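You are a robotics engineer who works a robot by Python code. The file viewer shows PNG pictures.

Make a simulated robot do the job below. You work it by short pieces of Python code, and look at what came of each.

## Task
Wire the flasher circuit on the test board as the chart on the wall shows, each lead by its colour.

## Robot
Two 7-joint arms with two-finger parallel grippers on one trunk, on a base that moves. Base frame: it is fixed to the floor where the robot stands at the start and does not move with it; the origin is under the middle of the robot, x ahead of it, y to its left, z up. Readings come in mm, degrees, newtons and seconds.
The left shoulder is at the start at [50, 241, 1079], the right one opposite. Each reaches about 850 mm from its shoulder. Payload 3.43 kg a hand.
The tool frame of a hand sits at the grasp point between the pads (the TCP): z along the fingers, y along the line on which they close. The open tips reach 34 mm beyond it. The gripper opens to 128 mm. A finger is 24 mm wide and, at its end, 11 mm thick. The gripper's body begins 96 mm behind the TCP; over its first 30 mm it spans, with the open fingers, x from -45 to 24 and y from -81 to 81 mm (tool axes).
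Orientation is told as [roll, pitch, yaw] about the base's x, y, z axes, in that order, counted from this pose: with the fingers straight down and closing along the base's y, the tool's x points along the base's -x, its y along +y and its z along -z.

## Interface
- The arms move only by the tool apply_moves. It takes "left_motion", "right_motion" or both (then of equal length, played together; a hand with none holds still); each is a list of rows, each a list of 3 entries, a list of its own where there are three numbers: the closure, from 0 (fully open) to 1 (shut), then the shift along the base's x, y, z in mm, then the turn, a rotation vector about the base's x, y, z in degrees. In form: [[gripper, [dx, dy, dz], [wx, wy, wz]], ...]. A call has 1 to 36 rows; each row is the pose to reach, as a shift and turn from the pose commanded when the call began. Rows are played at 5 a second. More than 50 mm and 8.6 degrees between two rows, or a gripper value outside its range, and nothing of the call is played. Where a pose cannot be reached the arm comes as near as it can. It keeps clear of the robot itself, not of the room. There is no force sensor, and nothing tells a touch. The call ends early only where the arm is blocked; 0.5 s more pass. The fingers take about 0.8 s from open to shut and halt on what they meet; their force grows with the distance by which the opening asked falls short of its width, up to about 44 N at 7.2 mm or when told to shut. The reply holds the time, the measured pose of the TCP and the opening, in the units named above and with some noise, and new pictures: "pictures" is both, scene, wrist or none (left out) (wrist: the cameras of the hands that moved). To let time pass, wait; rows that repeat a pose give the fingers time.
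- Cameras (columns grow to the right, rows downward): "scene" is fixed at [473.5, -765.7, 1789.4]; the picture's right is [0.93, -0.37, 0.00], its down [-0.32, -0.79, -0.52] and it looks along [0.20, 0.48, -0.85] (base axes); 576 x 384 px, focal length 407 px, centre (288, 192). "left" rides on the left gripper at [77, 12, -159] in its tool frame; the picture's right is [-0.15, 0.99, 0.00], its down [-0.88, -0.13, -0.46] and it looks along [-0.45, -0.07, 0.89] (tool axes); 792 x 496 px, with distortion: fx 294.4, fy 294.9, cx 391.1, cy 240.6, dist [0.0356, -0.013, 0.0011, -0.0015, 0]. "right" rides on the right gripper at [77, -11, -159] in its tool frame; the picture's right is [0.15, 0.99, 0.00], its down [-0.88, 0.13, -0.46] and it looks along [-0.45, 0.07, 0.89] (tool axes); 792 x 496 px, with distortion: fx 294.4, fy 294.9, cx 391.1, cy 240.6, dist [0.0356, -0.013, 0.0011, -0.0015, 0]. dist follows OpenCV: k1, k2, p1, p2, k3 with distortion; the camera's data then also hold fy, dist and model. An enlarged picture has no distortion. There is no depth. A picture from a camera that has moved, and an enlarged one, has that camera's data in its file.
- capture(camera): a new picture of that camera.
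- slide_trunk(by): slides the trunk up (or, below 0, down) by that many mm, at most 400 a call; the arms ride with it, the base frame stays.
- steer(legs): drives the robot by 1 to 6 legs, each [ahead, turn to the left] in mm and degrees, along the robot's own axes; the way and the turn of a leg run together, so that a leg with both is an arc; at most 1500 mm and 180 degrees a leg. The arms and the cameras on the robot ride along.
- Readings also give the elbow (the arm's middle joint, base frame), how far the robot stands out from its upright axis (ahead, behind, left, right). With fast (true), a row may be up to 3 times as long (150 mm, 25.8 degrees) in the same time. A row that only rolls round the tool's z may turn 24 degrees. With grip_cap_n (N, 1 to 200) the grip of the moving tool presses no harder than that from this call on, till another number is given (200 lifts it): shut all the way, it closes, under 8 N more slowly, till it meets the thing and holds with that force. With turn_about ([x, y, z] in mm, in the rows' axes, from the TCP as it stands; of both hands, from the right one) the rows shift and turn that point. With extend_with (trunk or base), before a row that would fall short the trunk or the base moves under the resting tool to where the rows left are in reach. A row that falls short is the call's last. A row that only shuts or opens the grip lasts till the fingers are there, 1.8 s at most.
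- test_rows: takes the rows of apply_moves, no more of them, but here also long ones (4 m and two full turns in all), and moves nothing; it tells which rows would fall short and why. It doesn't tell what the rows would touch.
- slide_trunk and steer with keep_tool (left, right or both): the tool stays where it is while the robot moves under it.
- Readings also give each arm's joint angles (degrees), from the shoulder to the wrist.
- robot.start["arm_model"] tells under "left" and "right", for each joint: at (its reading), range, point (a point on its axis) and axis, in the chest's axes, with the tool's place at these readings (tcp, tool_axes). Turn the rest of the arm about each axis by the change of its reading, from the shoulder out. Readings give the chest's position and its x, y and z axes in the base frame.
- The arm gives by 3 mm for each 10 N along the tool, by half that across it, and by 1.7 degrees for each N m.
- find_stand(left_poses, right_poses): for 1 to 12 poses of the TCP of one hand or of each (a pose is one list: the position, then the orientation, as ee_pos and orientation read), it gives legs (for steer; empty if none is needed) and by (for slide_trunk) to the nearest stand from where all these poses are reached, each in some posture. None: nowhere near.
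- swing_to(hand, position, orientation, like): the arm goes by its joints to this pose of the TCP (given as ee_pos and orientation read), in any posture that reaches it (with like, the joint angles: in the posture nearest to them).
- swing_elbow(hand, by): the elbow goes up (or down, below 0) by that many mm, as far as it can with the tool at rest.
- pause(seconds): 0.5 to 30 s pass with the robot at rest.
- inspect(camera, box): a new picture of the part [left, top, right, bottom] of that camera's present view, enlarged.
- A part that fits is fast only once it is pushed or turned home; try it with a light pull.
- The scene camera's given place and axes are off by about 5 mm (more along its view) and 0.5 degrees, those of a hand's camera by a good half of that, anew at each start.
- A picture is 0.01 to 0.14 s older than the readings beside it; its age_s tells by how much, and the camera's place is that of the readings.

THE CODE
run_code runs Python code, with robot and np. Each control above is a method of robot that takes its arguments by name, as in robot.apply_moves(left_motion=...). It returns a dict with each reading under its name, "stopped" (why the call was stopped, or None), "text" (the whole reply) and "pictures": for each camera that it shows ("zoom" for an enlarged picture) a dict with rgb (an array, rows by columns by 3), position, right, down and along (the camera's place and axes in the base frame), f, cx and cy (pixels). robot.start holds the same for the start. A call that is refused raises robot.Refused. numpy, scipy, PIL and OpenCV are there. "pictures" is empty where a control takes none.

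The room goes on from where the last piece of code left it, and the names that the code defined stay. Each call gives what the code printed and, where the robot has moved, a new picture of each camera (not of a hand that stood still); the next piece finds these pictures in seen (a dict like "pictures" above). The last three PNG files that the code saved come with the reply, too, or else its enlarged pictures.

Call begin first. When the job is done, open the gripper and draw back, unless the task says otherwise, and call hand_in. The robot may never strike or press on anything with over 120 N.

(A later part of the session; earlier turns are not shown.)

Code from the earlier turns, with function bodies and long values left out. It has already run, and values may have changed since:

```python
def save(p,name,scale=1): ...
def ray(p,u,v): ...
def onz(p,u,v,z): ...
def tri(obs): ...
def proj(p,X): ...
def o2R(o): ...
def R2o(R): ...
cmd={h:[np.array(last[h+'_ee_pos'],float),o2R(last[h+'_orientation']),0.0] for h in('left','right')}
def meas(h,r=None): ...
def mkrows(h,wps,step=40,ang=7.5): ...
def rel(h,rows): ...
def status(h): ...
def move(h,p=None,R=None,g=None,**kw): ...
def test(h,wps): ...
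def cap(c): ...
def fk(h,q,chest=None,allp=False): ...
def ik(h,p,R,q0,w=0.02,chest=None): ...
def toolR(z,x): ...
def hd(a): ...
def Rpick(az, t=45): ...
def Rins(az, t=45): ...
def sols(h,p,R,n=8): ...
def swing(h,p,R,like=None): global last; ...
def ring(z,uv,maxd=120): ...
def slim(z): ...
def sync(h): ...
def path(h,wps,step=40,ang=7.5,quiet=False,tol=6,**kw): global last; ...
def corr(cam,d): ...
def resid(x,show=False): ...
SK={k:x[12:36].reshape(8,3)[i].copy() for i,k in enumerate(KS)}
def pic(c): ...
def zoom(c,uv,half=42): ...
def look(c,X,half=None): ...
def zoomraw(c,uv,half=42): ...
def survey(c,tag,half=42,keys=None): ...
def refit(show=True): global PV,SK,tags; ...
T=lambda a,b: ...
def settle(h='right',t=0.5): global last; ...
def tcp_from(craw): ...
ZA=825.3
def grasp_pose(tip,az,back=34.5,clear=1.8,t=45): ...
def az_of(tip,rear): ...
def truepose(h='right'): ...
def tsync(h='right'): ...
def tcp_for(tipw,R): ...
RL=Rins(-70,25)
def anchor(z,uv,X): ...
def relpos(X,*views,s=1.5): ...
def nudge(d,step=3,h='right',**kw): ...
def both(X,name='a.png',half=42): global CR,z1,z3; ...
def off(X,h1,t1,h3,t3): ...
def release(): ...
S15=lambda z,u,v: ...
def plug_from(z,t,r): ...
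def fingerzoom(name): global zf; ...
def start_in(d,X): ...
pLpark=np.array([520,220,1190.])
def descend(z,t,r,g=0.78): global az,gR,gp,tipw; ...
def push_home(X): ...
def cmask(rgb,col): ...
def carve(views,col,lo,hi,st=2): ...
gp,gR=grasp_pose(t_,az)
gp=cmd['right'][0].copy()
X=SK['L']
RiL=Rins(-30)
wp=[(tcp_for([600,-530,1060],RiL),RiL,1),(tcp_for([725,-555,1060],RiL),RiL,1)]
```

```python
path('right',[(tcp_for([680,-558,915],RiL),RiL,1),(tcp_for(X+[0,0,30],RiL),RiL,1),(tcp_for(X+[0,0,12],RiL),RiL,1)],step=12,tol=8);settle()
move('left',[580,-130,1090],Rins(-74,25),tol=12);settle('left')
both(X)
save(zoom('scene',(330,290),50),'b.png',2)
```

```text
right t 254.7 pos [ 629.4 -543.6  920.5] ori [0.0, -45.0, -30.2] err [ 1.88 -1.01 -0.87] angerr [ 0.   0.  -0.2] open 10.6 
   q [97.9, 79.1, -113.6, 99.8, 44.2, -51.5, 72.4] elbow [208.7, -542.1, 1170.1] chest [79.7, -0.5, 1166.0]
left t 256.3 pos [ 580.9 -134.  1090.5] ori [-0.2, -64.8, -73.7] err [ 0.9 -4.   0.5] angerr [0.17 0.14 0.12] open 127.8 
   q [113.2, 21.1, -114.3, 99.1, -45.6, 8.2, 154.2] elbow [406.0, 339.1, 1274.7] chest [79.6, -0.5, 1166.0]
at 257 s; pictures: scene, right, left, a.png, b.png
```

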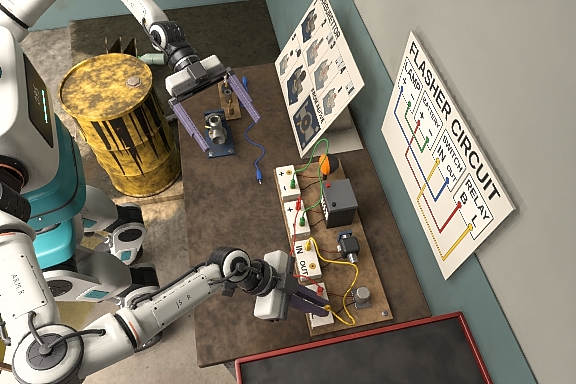

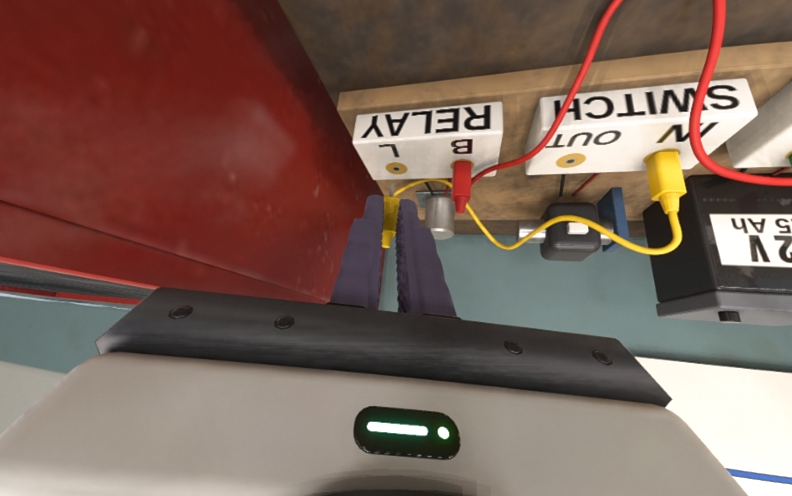

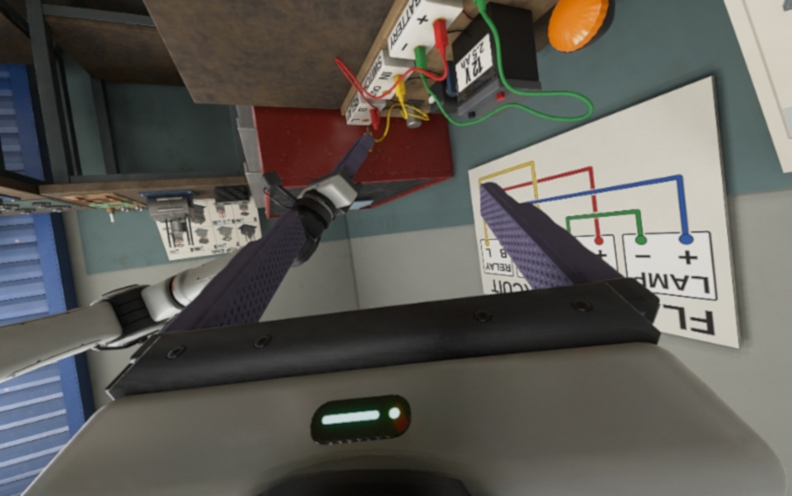

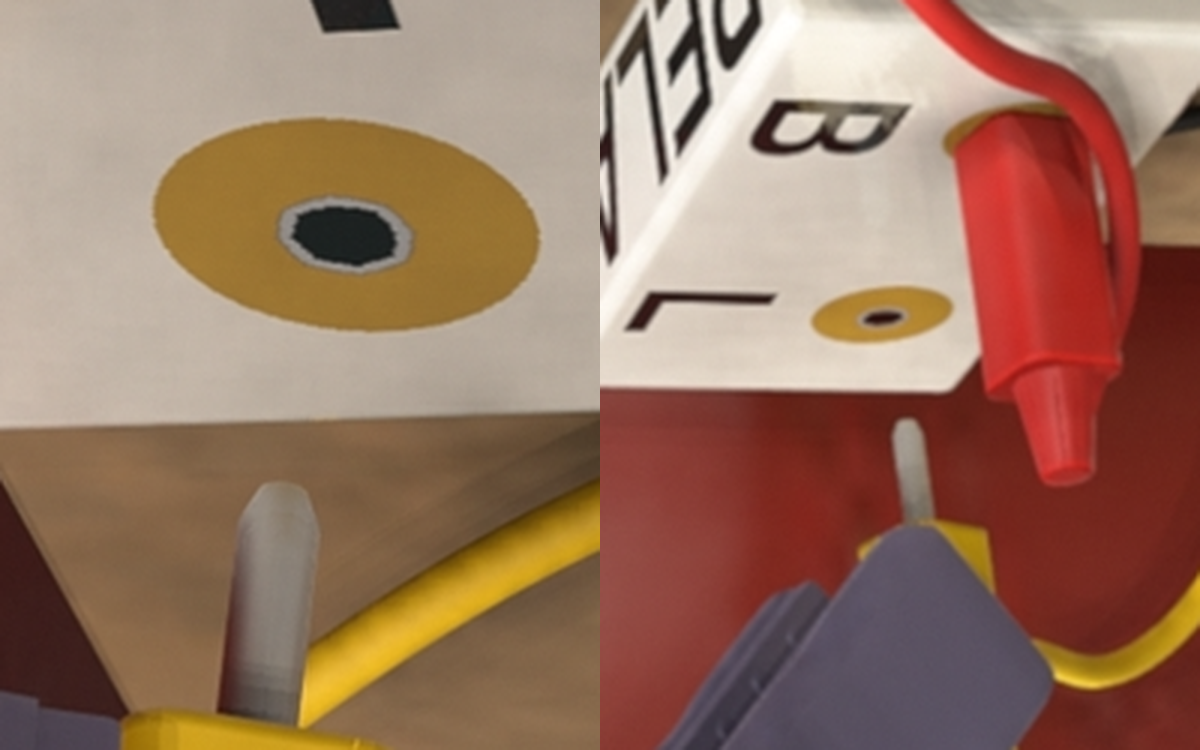

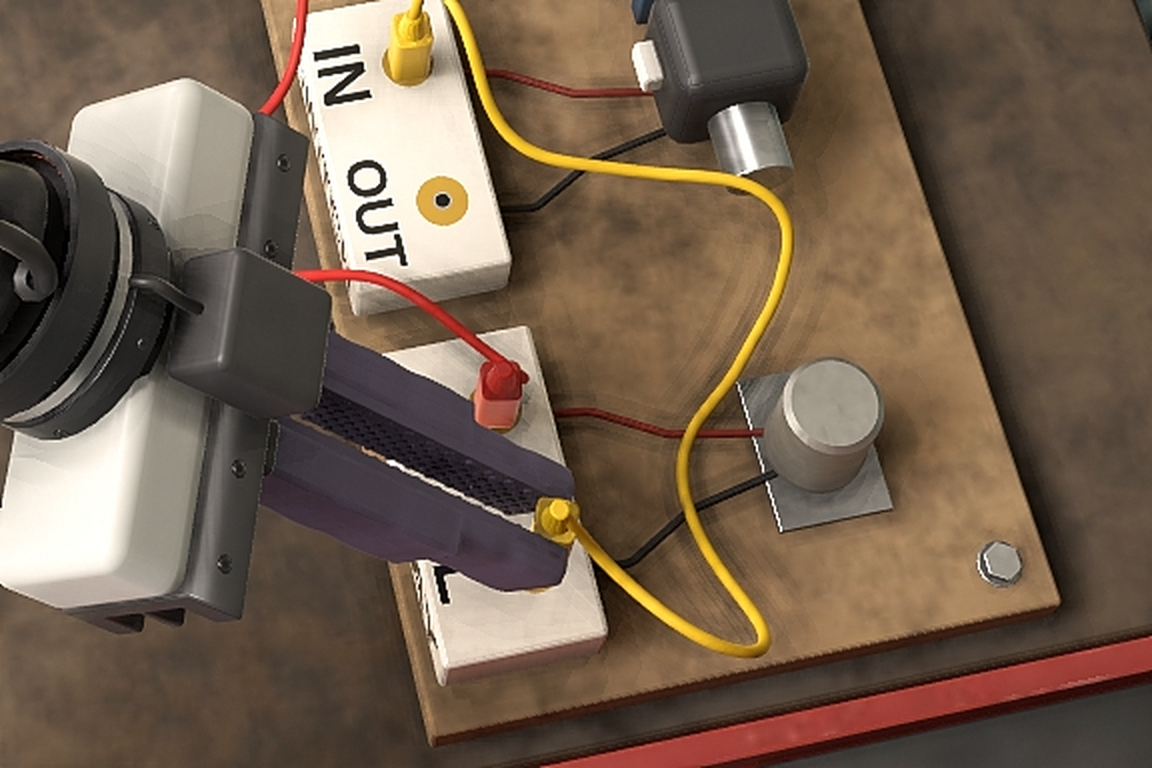

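```python
d,e=off(X,(345,235),(282,489),(882,318),(906,421));print(d,e)
nudge([-d[0],-d[1],3-d[2]]);both(X)
```

```text
[ 1.64 -2.44 10.93] [0.02 0.02]
right t 257.6 pos [ 626.6 -542.4  913. ] ori [-0.1, -45.0, -30.1] err [ 0.72 -2.25 -0.45] angerr [-0.06  0.04 -0.17] open 10.6 
   q [97.0, 79.1, -113.8, 100.2, 42.9, -51.1, 73.8] elbow [210.8, -541.9, 1167.1] chest [79.7, -0.5, 1166.0]
at 258 s; pictures: scene, right, a.png
```

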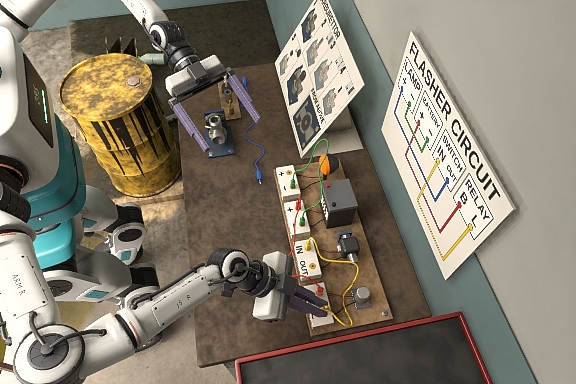

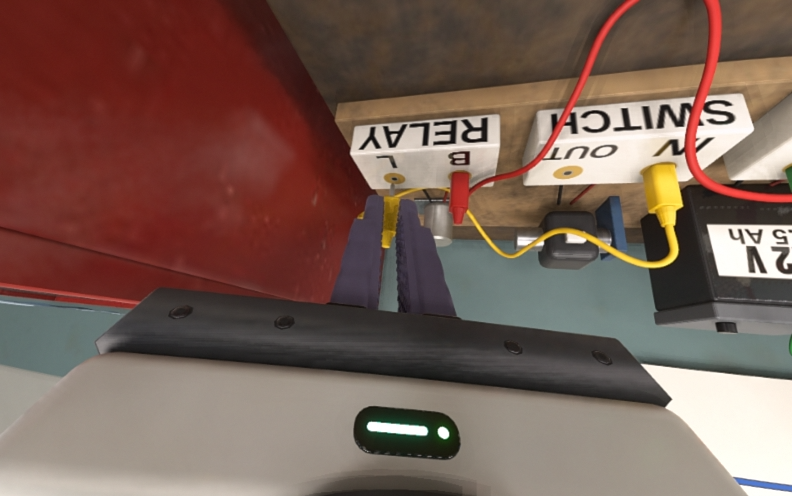

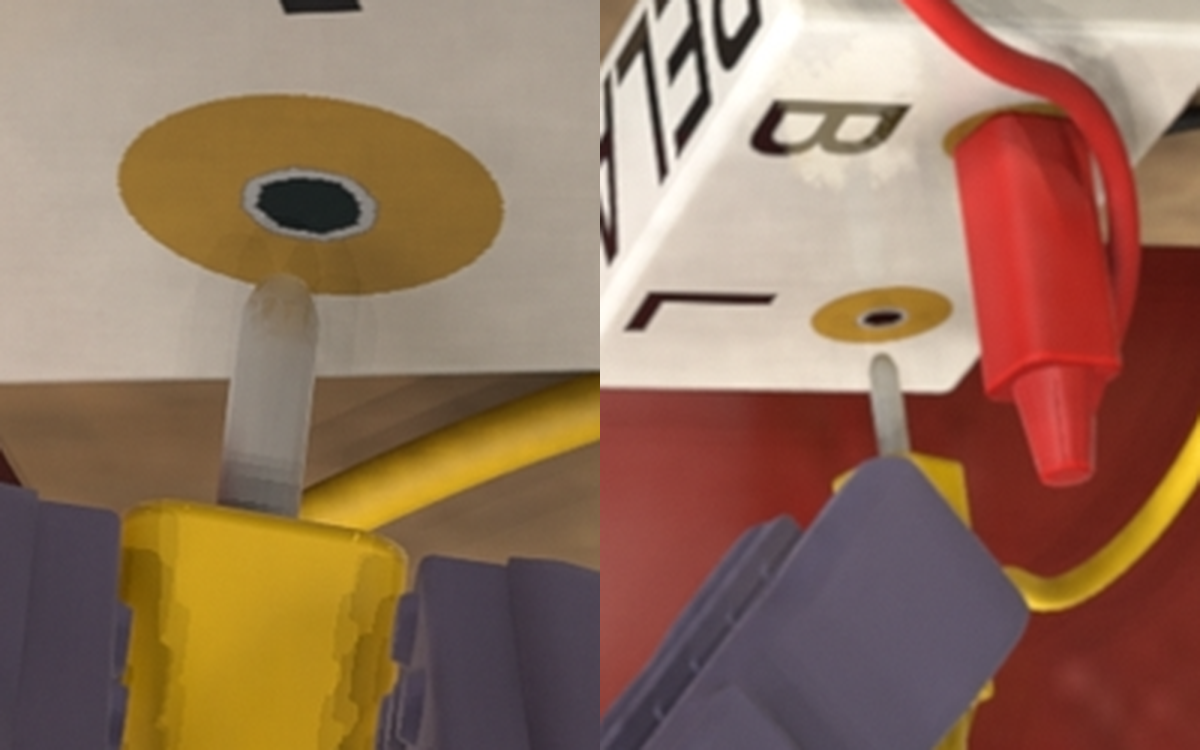

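```python
d,e=off(X,(310,204),(282,282),(882,318),(882,355));print(d,e)
nudge([-d[0],-d[1],2-d[2]]);both(X)
```

```text
[-0.45 -0.67  3.92] [0.01 0.01]
right t 258.7 pos [ 627.5 -540.9  912.2] ori [0.0, -45.0, -30.1] err [ 1.16 -1.43  0.67] angerr [ 0.   0.  -0.1] open 10.6 
   q [96.8, 78.8, -113.8, 100.2, 42.7, -51.1, 74.2] elbow [208.5, -543.7, 1168.2] chest [79.6, -0.5, 1166.0]
at 259 s; pictures: scene, a.png
```

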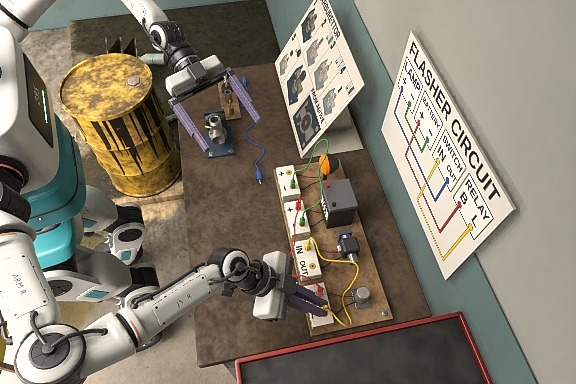

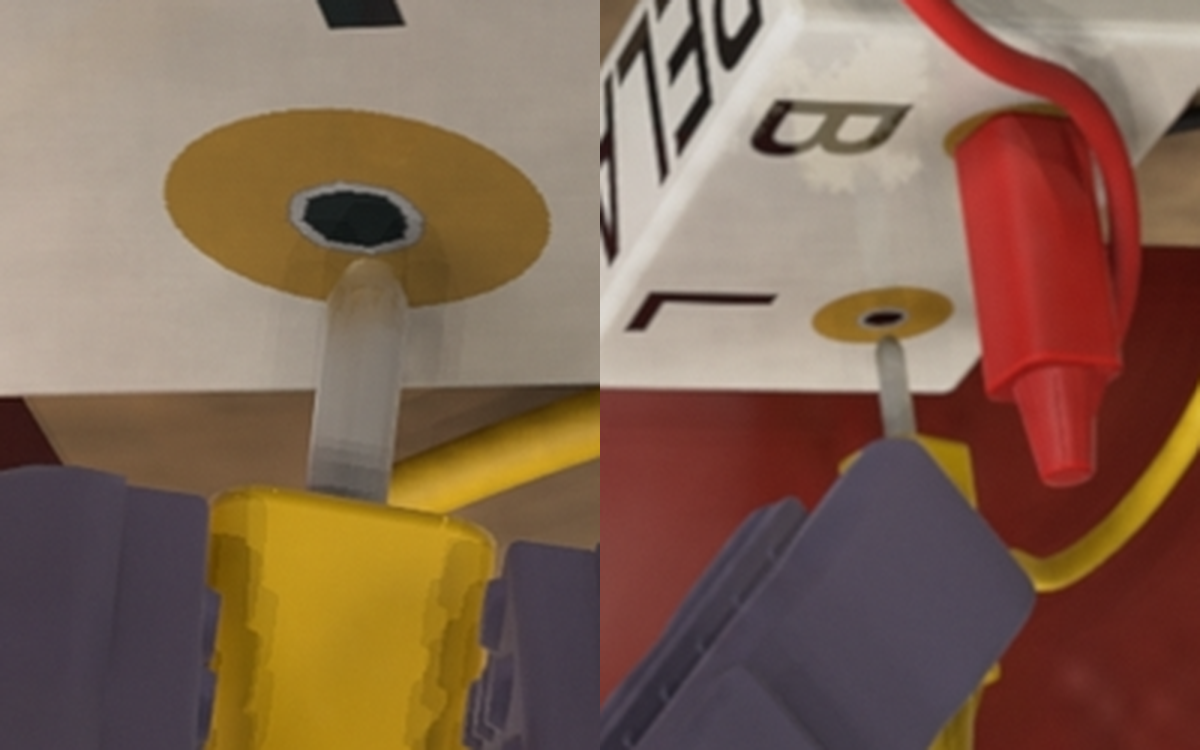

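```python
d,e=off(X,(357,218),(371,264),(882,318),(889,338));print(d,e)
d[:2]*=0.7
z0=start_in(d,X)
```

```text
[0.28 0.76 2.39] [0.2 0.2]
right t 261.5 pos [ 626.2 -542.3  905.5] ori [-0.2, -45.3, -30.1] err [ 0.06 -2.29  2.06] angerr [-0.27 -0.19 -0.24] open 10.6 
   q [95.7, 78.5, -114.0, 99.7, 41.5, -50.2, 75.4] elbow [212.5, -541.2, 1166.3] chest [79.3, -0.2, 1166.1]
at 262 s; pictures: scene, right, a.png
```

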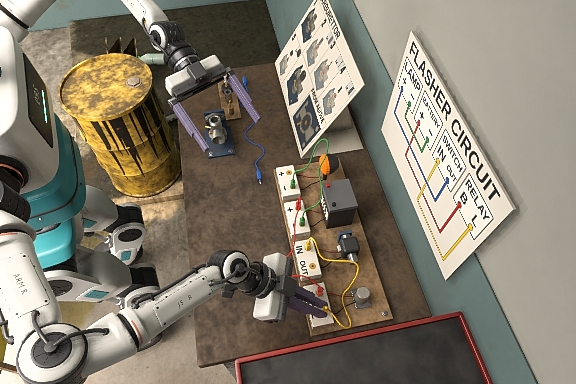

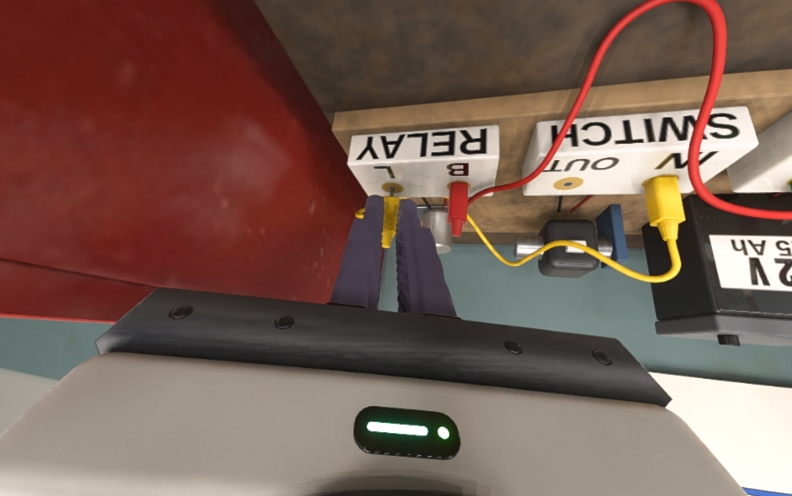

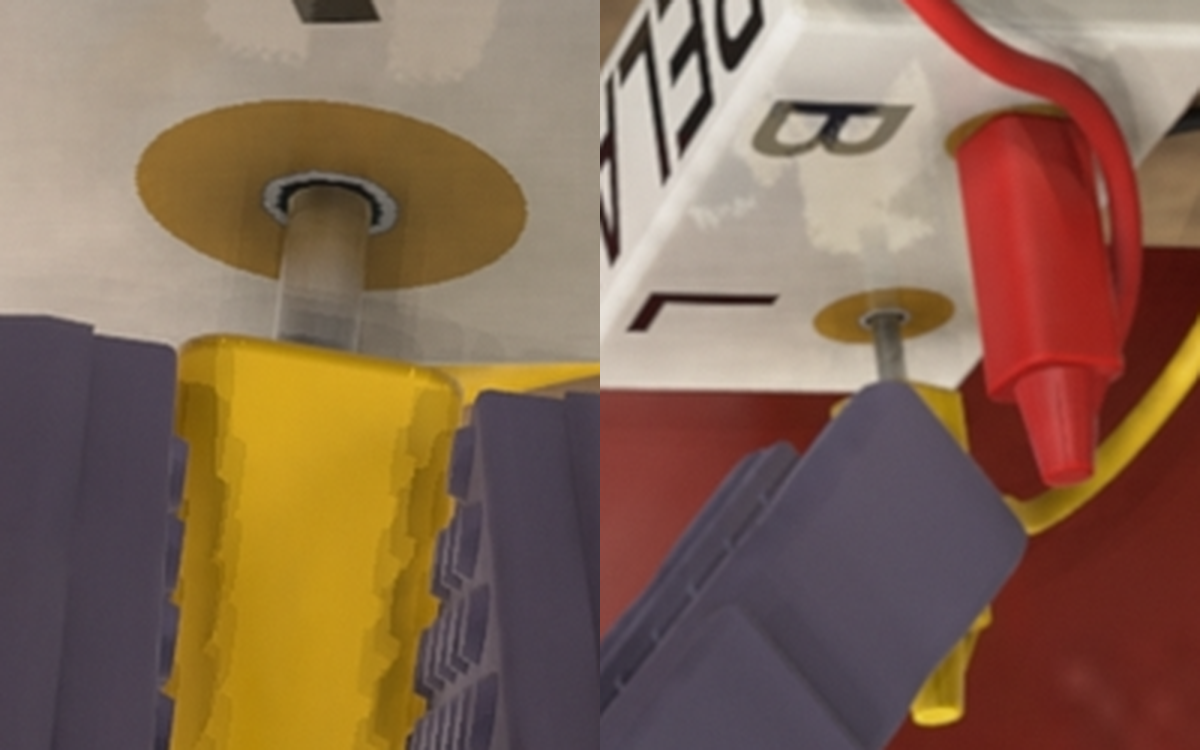

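```python
push_home(X)
```

```text
right t 264.0 pos [ 627.7 -542.   895.9] ori [0.0, -45.7, -30.1] err [ 1.56 -1.99  5.96] angerr [-0.35 -0.61 -0.1 ] open 10.6 
   q [94.0, 78.1, -114.2, 99.2, 39.4, -48.9, 77.6] elbow [211.2, -543.0, 1162.5] chest [79.4, 1.4, 1168.0]
right t 265.3 pos [ 627.6 -542.   895.6] ori [0.1, -45.8, -30.2] err [ 1.46 -1.99  8.66] angerr [-0.34 -0.73 -0.13] open 10.6 
   q [93.8, 78.1, -114.2, 99.2, 39.1, -48.7, 77.9] elbow [211.2, -543.0, 1162.5] chest [78.9, 1.8, 1168.1]
right t 267.1 pos [ 628.1 -542.3  896. ] ori [-0.2, -45.1, -30.1] err [ 1.96 -2.29 -0.44] angerr [-0.17 -0.02 -0.24] open 10.6 
   q [94.2, 78.1, -113.8, 99.1, 40.8, -49.3, 76.3] elbow [211.1, -540.4, 1160.7] chest [81.1, -0.5, 1166.8]
at 268 s; pictures: scene, right, a.png, b.png
```

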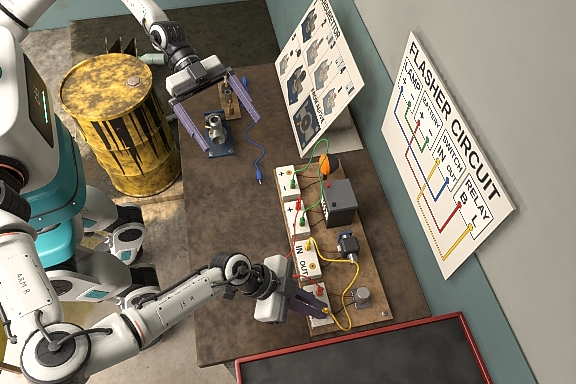

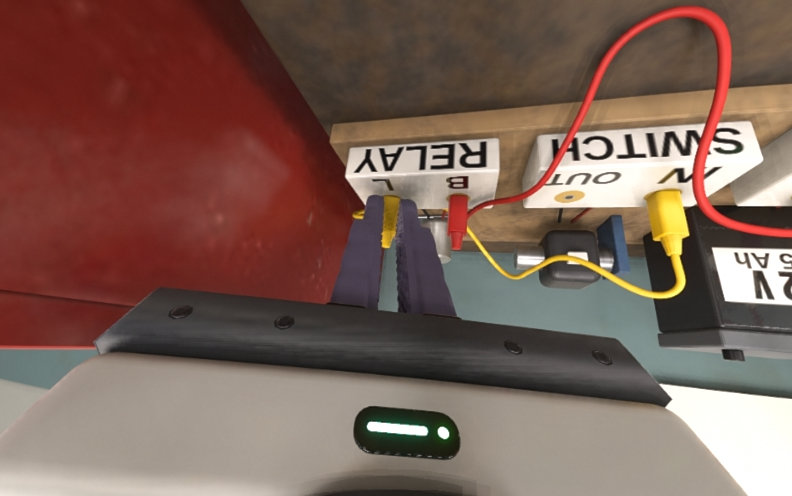

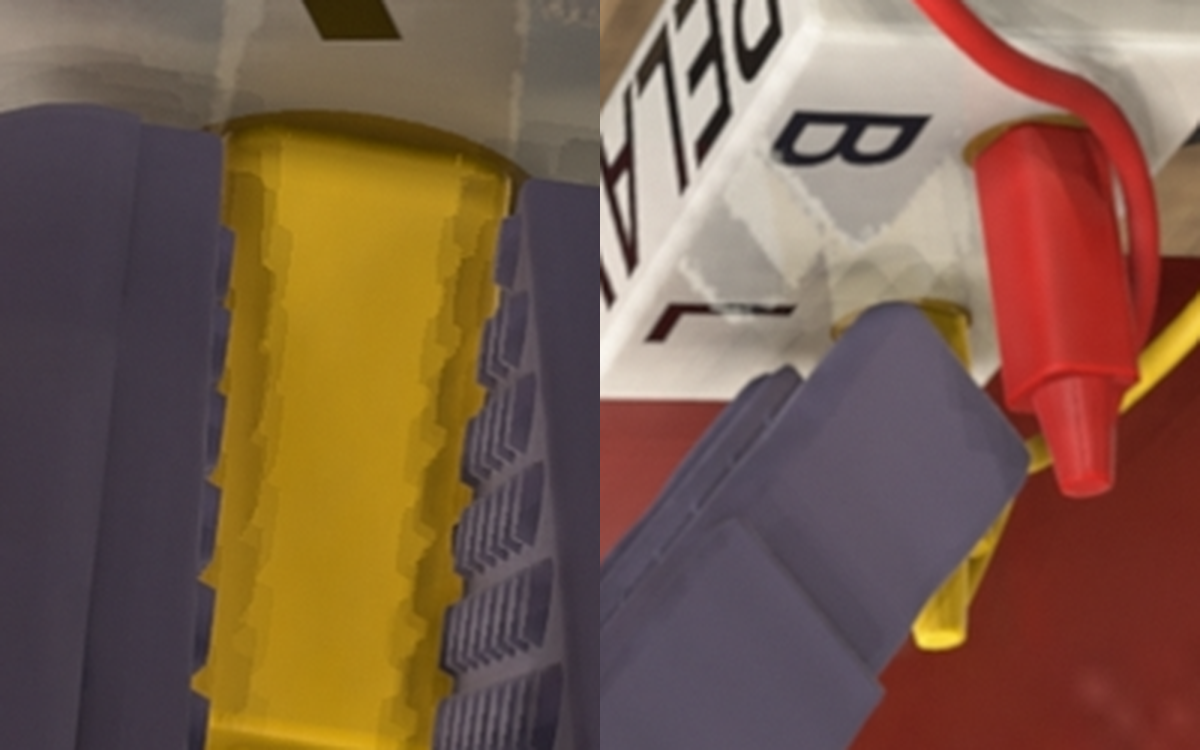

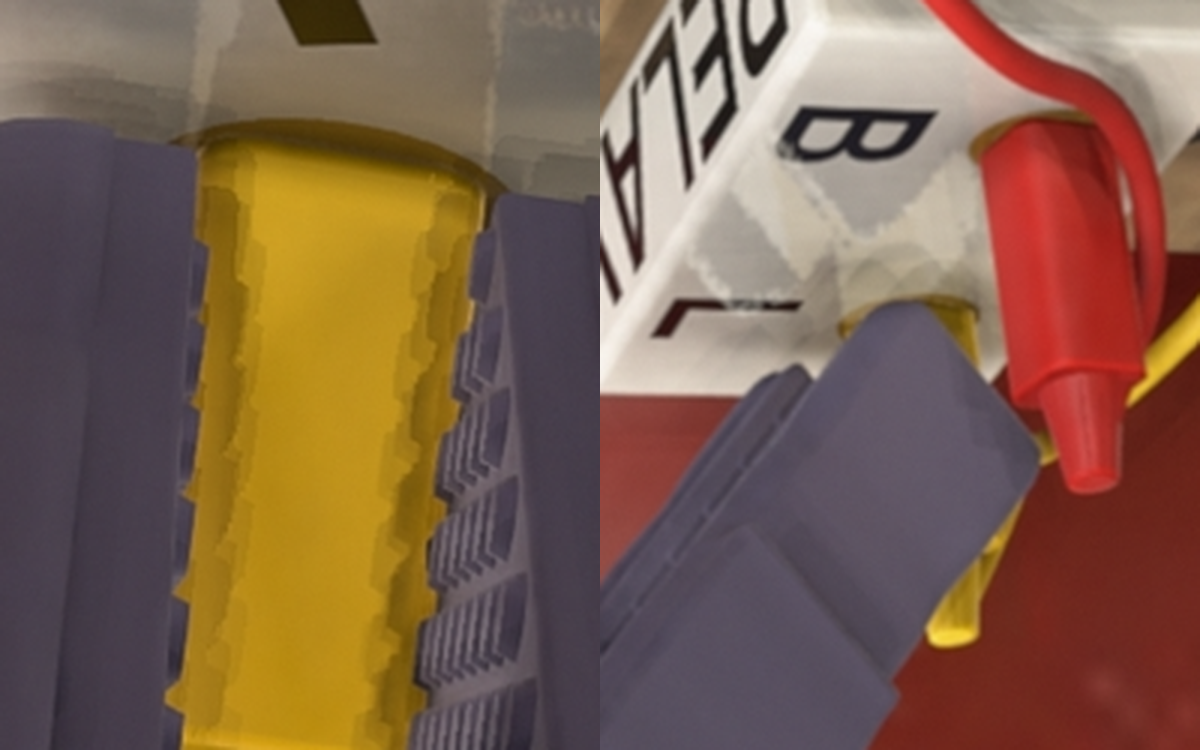

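```python
def release(g=0.78):
    move('right',g=g,quiet=True,tol=10);settle()
    p,R,_=cmd['right'];move('right',p-R[:,2]*70,step=15,tol=10);settle()
nudge([0,0,-1.5]);release(0.81)
save(look('right',X+[0,20,20],55),'b.png',1.5)
move('left',pLpark,RL,tol=12)
g=np.array([648.2,-120.6,ZA])
z2=look('scene',g,24);save(z2,'c.png',2)
Rv=Rpick(-100,0)
wp=[([540,-400,1030],Rins(0,70),0.78),([580,-230,1030],Rpick(-140,0),0.78),(g+[0,0,90],Rv,0.78)]
test('right',wp+[(g+[0,0,29],Rv,None),([595,-310,880],Rv,None),([490,-450,855],Rpick(-112,0),None)])
```

```text
right t 268.0 pos [ 627.8 -542.2  894.9] ori [-0.1, -44.7, -30.2] err [ 1.66 -2.19 -0.04] angerr [ 0.09  0.3  -0.27] open 10.6 
   q [94.2, 78.0, -113.7, 98.8, 41.4, -49.3, 75.8] elbow [211.1, -540.4, 1160.7] chest [80.8, -0.4, 1167.0]
right t 271.2 pos [ 583.1 -515.8  945.3] ori [-0.1, -44.8, -30.2] err [-0.17 -0.54  0.86] angerr [ 0.04  0.21 -0.27] open 24.3 
   q [98.6, 86.7, -109.1, 113.6, 43.1, -60.3, 72.7] elbow [165.0, -551.3, 1167.1] chest [80.7, -0.3, 1166.9]
left t 274.2 pos [ 519.9  220.9 1191.3] ori [-0.6, -65.0, -69.6] err [-0.1  0.9  1.3] angerr [-0.09  0.24 -0.14] open 127.8 
   q [121.7, 81.4, -101.5, 109.4, -34.2, 58.0, 132.6] elbow [187.3, 545.8, 1195.9] chest [80.9, -0.3, 1166.9]
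every row is in reach
at 274 s; pictures: scene, right, left, b.png, c.png
```

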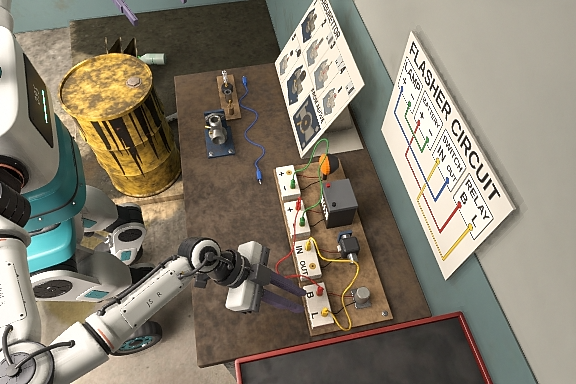

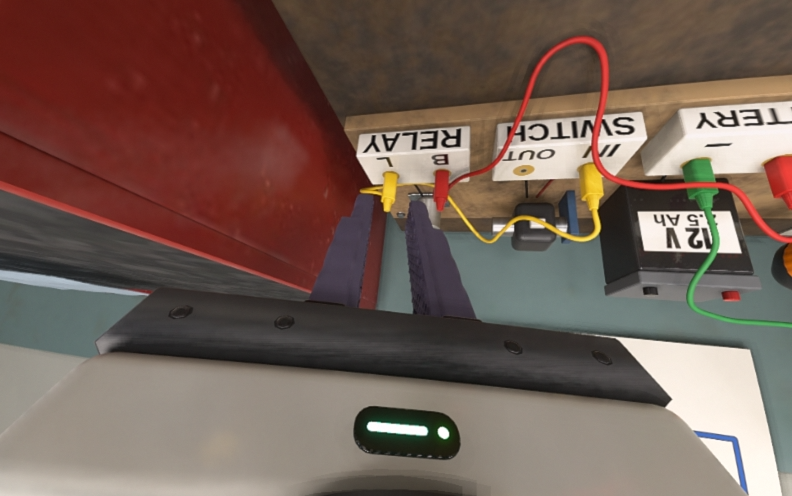

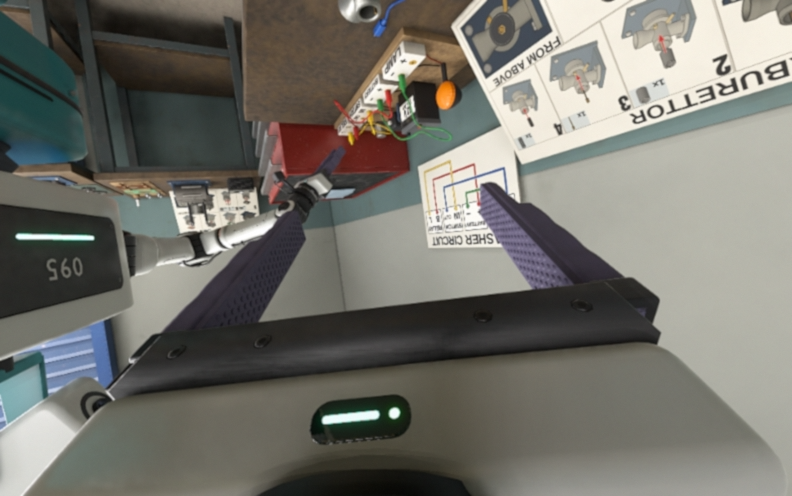

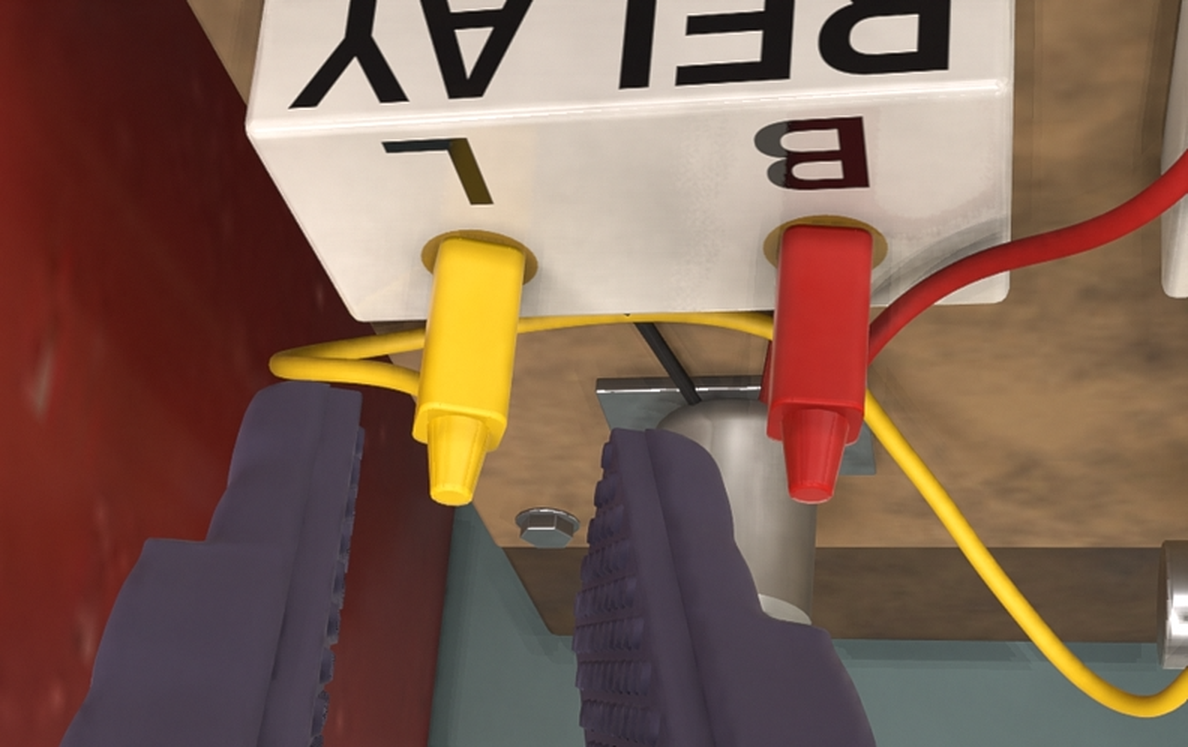

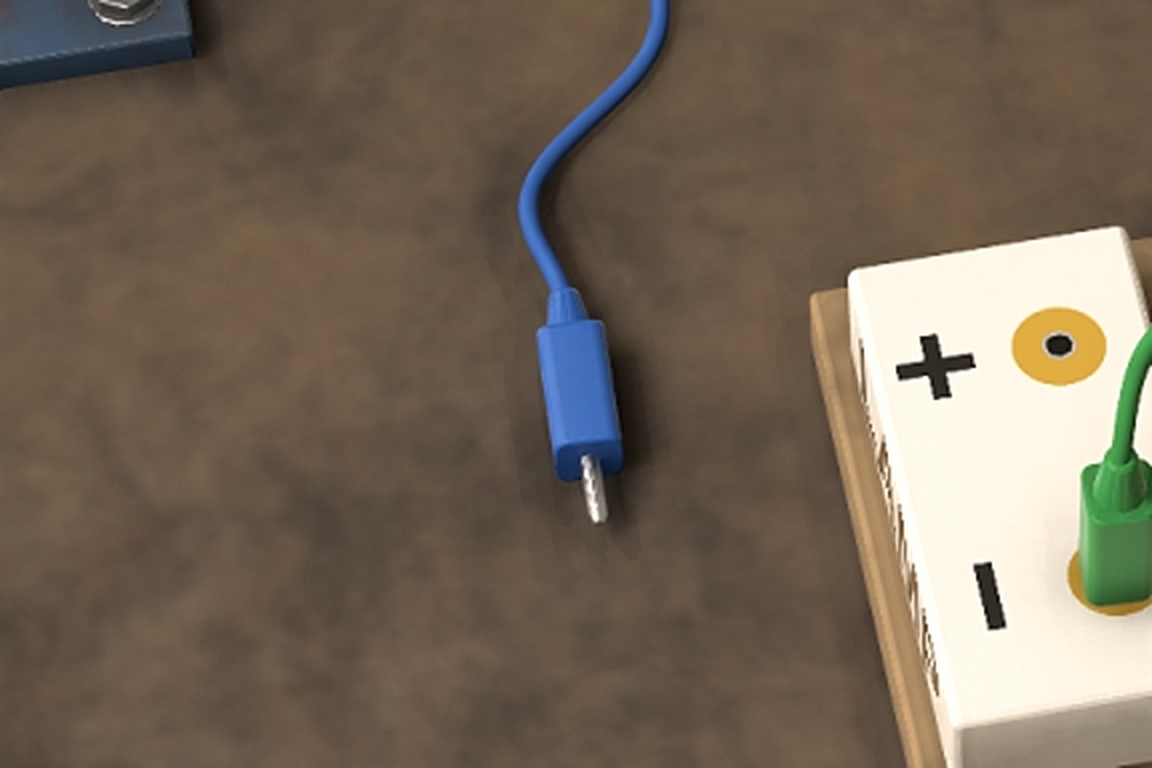

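```python
t_=onz(z2,599/2,520/2,ZA);r_=onz(z2,565/2,292/2,ZA);az=az_of(t_,r_);print(t_,az,np.linalg.norm(t_-r_))
g=t_-hd(az)*27;Rv=Rpick(az,0)
wp=[([540,-400,1030],Rins(0,70),0.78),([580,-230,1030],Rpick(-140,0),0.78),(g+[0,0,60],Rv,0.78)]
path('right',wp,tol=8);settle()
z1=look('right',g);save(z1,'a.png',1.5)
```

```text
[ 643.18 -148.47  825.3 ] -102.91868705030309 49.79241786195781
right t 278.2 pos [ 649.6 -122.5  884.5] ori [0.0, 0.3, 77.1] err [ 0.39 -0.35 -0.8 ] angerr [-0.29  0.07  0.02] open 28.2 
   q [91.9, 18.4, -102.6, 65.3, 96.5, -80.1, -31.0] elbow [432.1, -323.4, 1172.8] chest [80.2, 0.0, 1164.9]
at 279 s; pictures: scene, right, a.png
```

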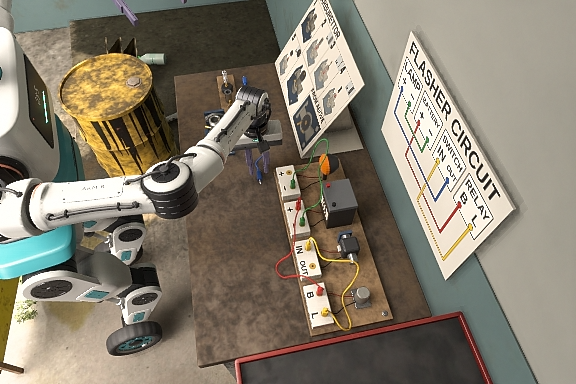

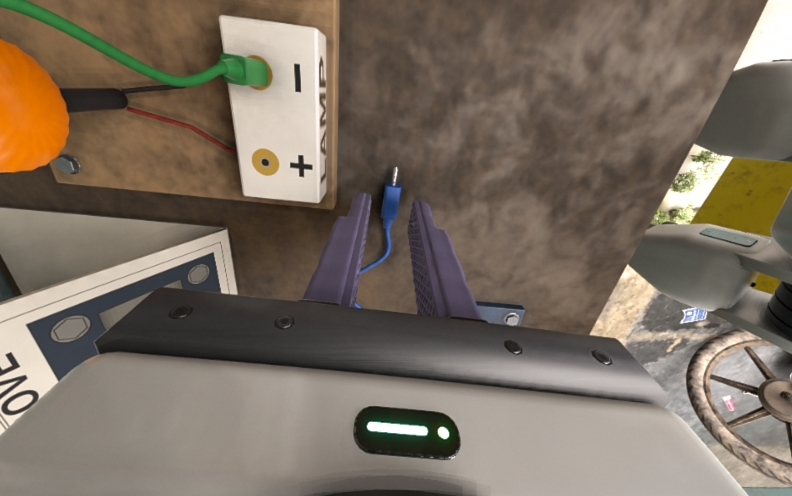

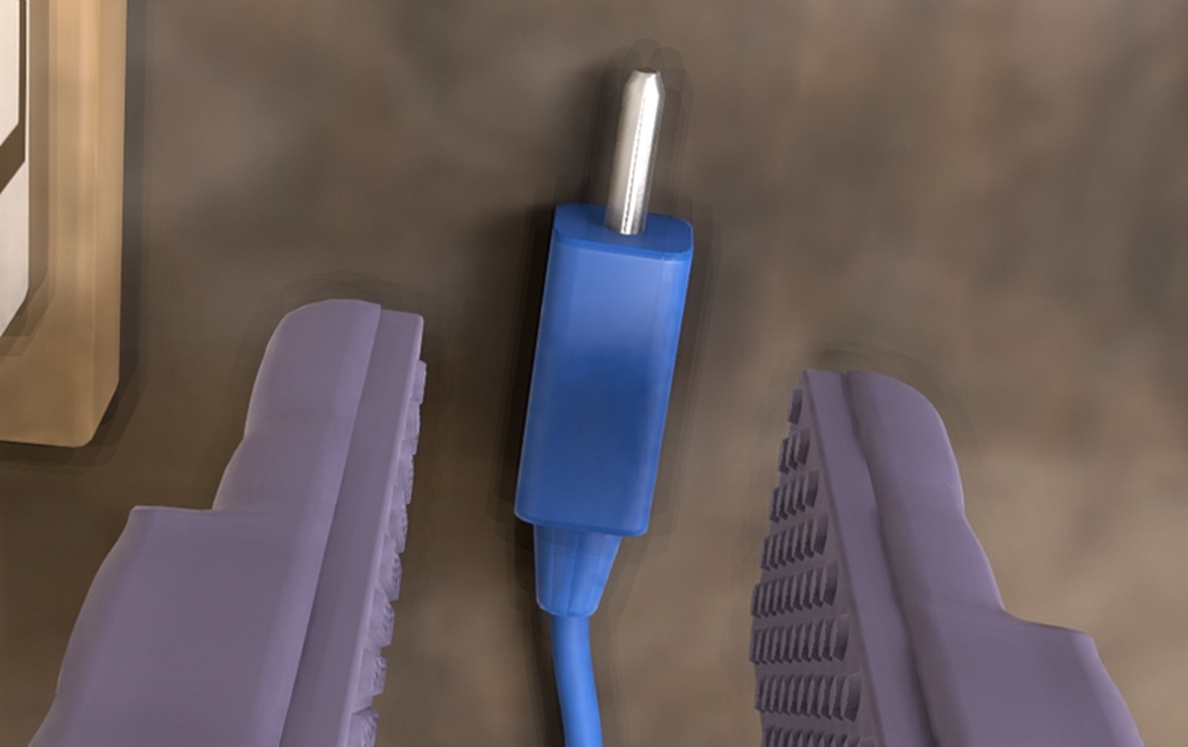

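```python
tipw,az=plug_from(z1,(648,72),(569,603))
g=tipw-hd(az)*27;Rv=Rpick(az,0)
move('right',[g[0],g[1],855.5],Rv,step=8);settle()
move('right',g=1.0);settle()
path('right',[([g[0],g[1]-5,875],Rv,1),([628,-220,875],Rv,1),([603,-300,870],Rv,1)],step=12,tol=8);settle()
save(zoom('scene',(250,150),75),'a.png',2)
```

```text
tip [ 642.55 -148.45  825.3 ] len 49.44795515487844 az -102.60214819065786
right t 279.8 pos [ 649.9 -123.6  856.8] ori [0.0, 0.3, 77.5] err [ 1.46 -1.5   1.3 ] angerr [-0.29  0.07  0.1 ] open 28.2 
   q [88.3, 18.0, -103.3, 64.0, 94.5, -77.2, -31.8] elbow [432.3, -315.6, 1160.8] chest [80.3, -0.1, 1171.8]
right t 281.1 pos [ 649.9 -123.4  857.1] ori [-0.1, 0.3, 77.5] err [ 1.46 -1.3   1.6 ] angerr [-0.31 -0.03  0.1 ] open 10.5 
   q [88.3, 18.0, -103.3, 64.1, 94.4, -77.1, -31.7] elbow [432.3, -315.6, 1160.8] chest [80.2, 0.0, 1171.8]
right t 285.4 pos [ 603.3 -300.9  870. ] ori [-0.1, 0.2, 77.6] err [ 0.3 -0.9  0. ] angerr [-0.22 -0.05  0.2 ] open 10.5 
   q [90.6, 47.2, -103.7, 83.5, 91.7, -77.0, -41.5] elbow [354.3, -454.9, 1172.6] chest [80.5, 0.0, 1177.0]
at 286 s; pictures: scene, right, a.png
```

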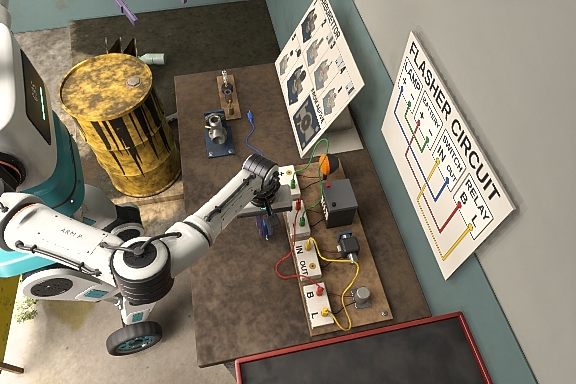

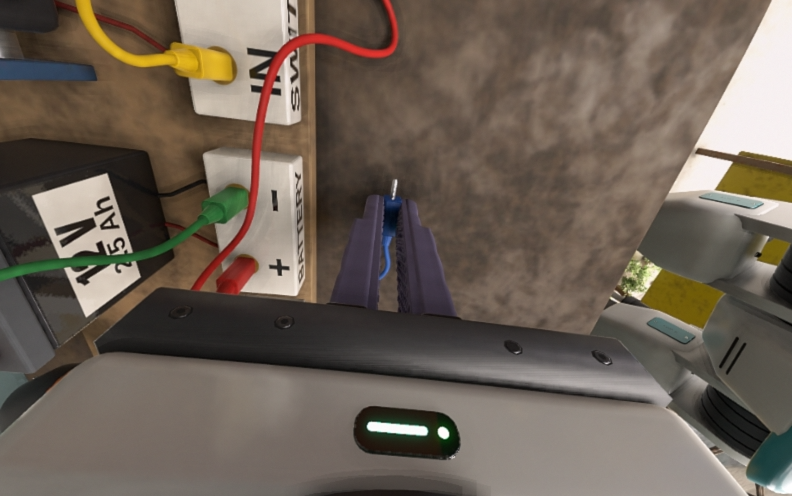

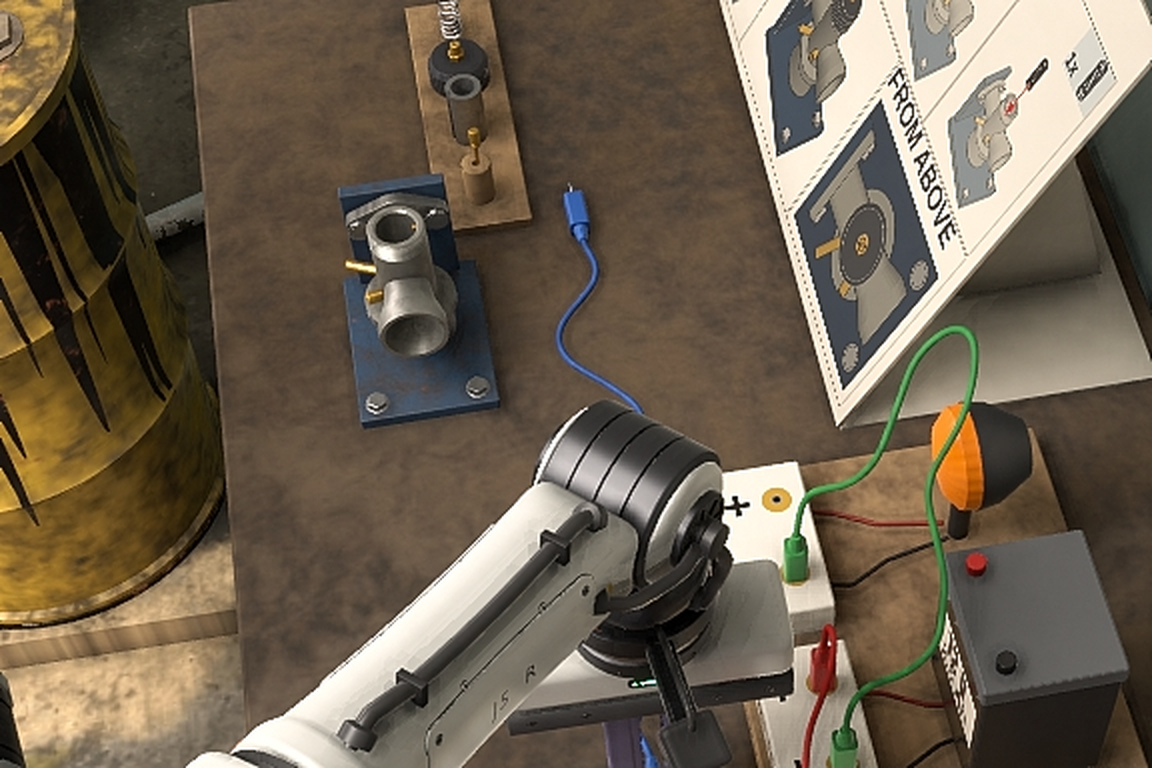

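```python
Rv2=Rpick(-112,0)
path('right',[([545,-365,868],Rv2,1),([480,-450,866],Rv2,1),([482,-446,857],Rv2,1)],step=12,tol=8);settle()
move('right',g=0.76,tol=8);settle()
move('right',cmd['right'][0]+[0,0,110],step=20,tol=8);settle()
save(zoom('scene',(255,230),100),'a.png',2)
```

```text
right t 289.9 pos [ 483.1 -446.6  858.5] ori [-0.2, 0.2, 68.2] err [ 1.1 -0.6  1.5] angerr [-0.26 -0.11  0.2 ] open 10.5 
   q [88.5, 79.3, -103.5, 102.0, 86.2, -75.5, -44.9] elbow [207.4, -542.4, 1171.8] chest [80.9, 0.2, 1176.9]
right t 290.9 pos [ 482.9 -446.5  858.7] ori [-0.2, 0.1, 68.2] err [ 0.9 -0.5  1.7] angerr [-0.17 -0.15  0.2 ] open 30.2 
   q [88.5, 79.4, -103.4, 102.1, 86.3, -75.4, -45.0] elbow [207.4, -542.4, 1171.8] chest [80.6, 0.1, 1177.0]
right t 293.1 pos [ 483.3 -448.2  967.9] ori [-0.3, 0.1, 68.2] err [ 1.3 -2.2  0.9] angerr [-0.2  -0.24  0.2 ] open 30.2 
   q [97.1, 81.1, -93.8, 103.9, 91.5, -92.6, -45.4] elbow [199.4, -545.4, 1189.9] chest [80.2, 0.3, 1181.3]
at 294 s; pictures: scene, right, a.png
```

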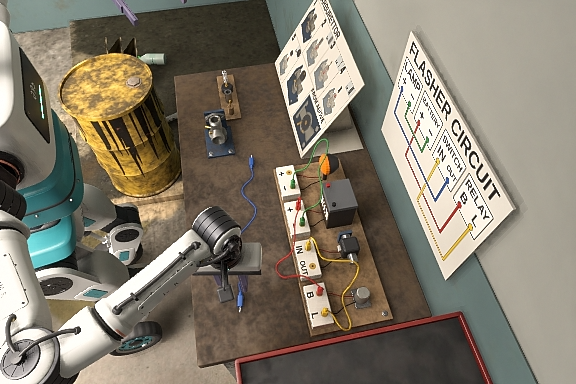

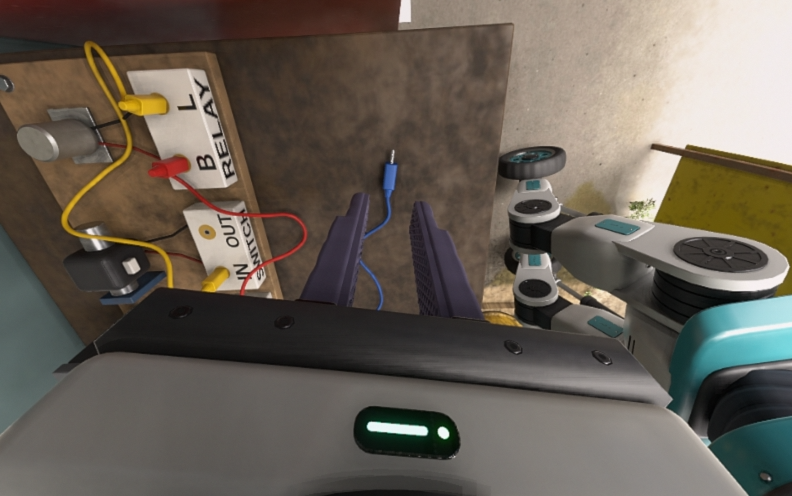

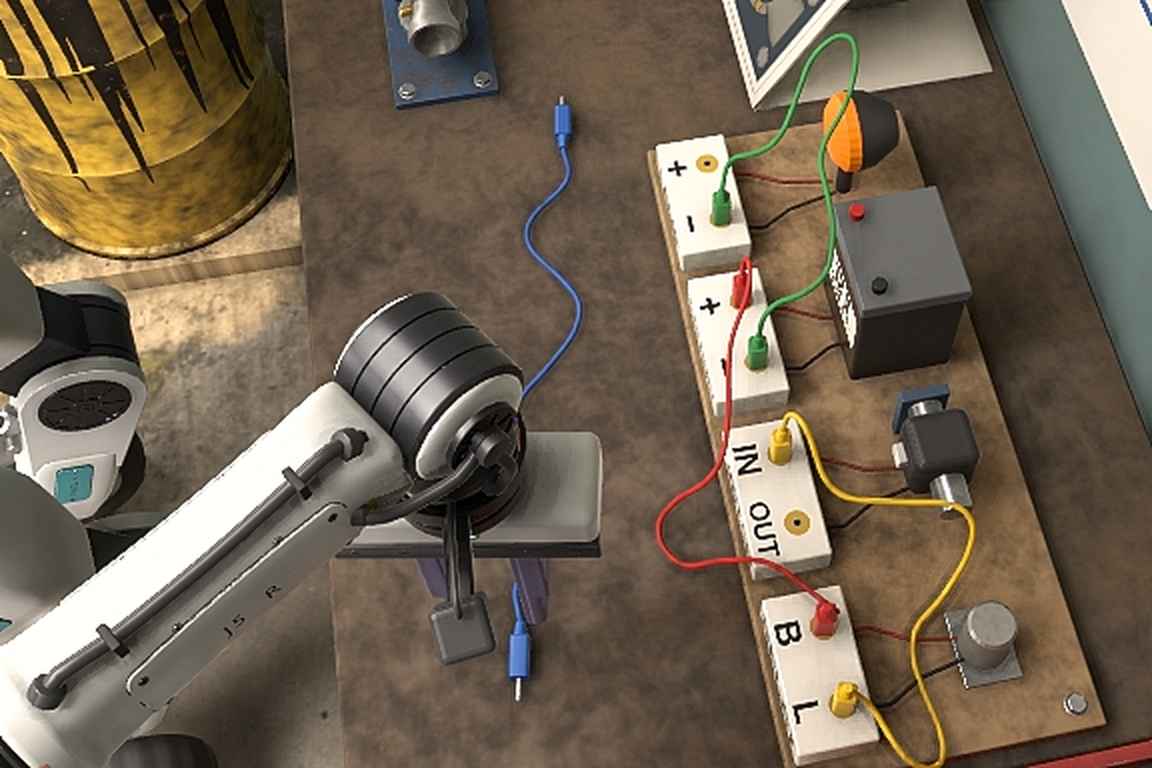

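```python
g=onz(pic('scene'),252,161,ZA)
z2=look('scene',g,24);save(z2,'b.png',2)
az=73;gp,gR=grasp_pose(g+hd(az)*27,az);print(g)
wp=[([540,-300,1010],Rins(0,90),0.76),([590,-190,1000],Rpick(az+35,10),0.76),(gp+[0,0,60],gR,0.76)]
test('right',wp+[(gp,gR,None)])
path('right',wp,tol=8);settle()
z1=look('right',g);save(z1,'a.png',1.5)
```

```text
[647.18 -65.25 825.3 ]
every row is in reach
right t 299.4 pos [642.2 -88.4 914.2] ori [-0.2, 45.2, -107.1] err [ 2.24 -1.25  0.87] angerr [0.23 0.08 0.04] open 30.2 
   q [75.6, 43.0, -86.5, 85.8, 109.7, -45.8, 136.3] elbow [362.4, -438.5, 1121.7] chest [80.8, 0.5, 1178.8]
at 300 s; pictures: scene, right, b.png, a.png
```

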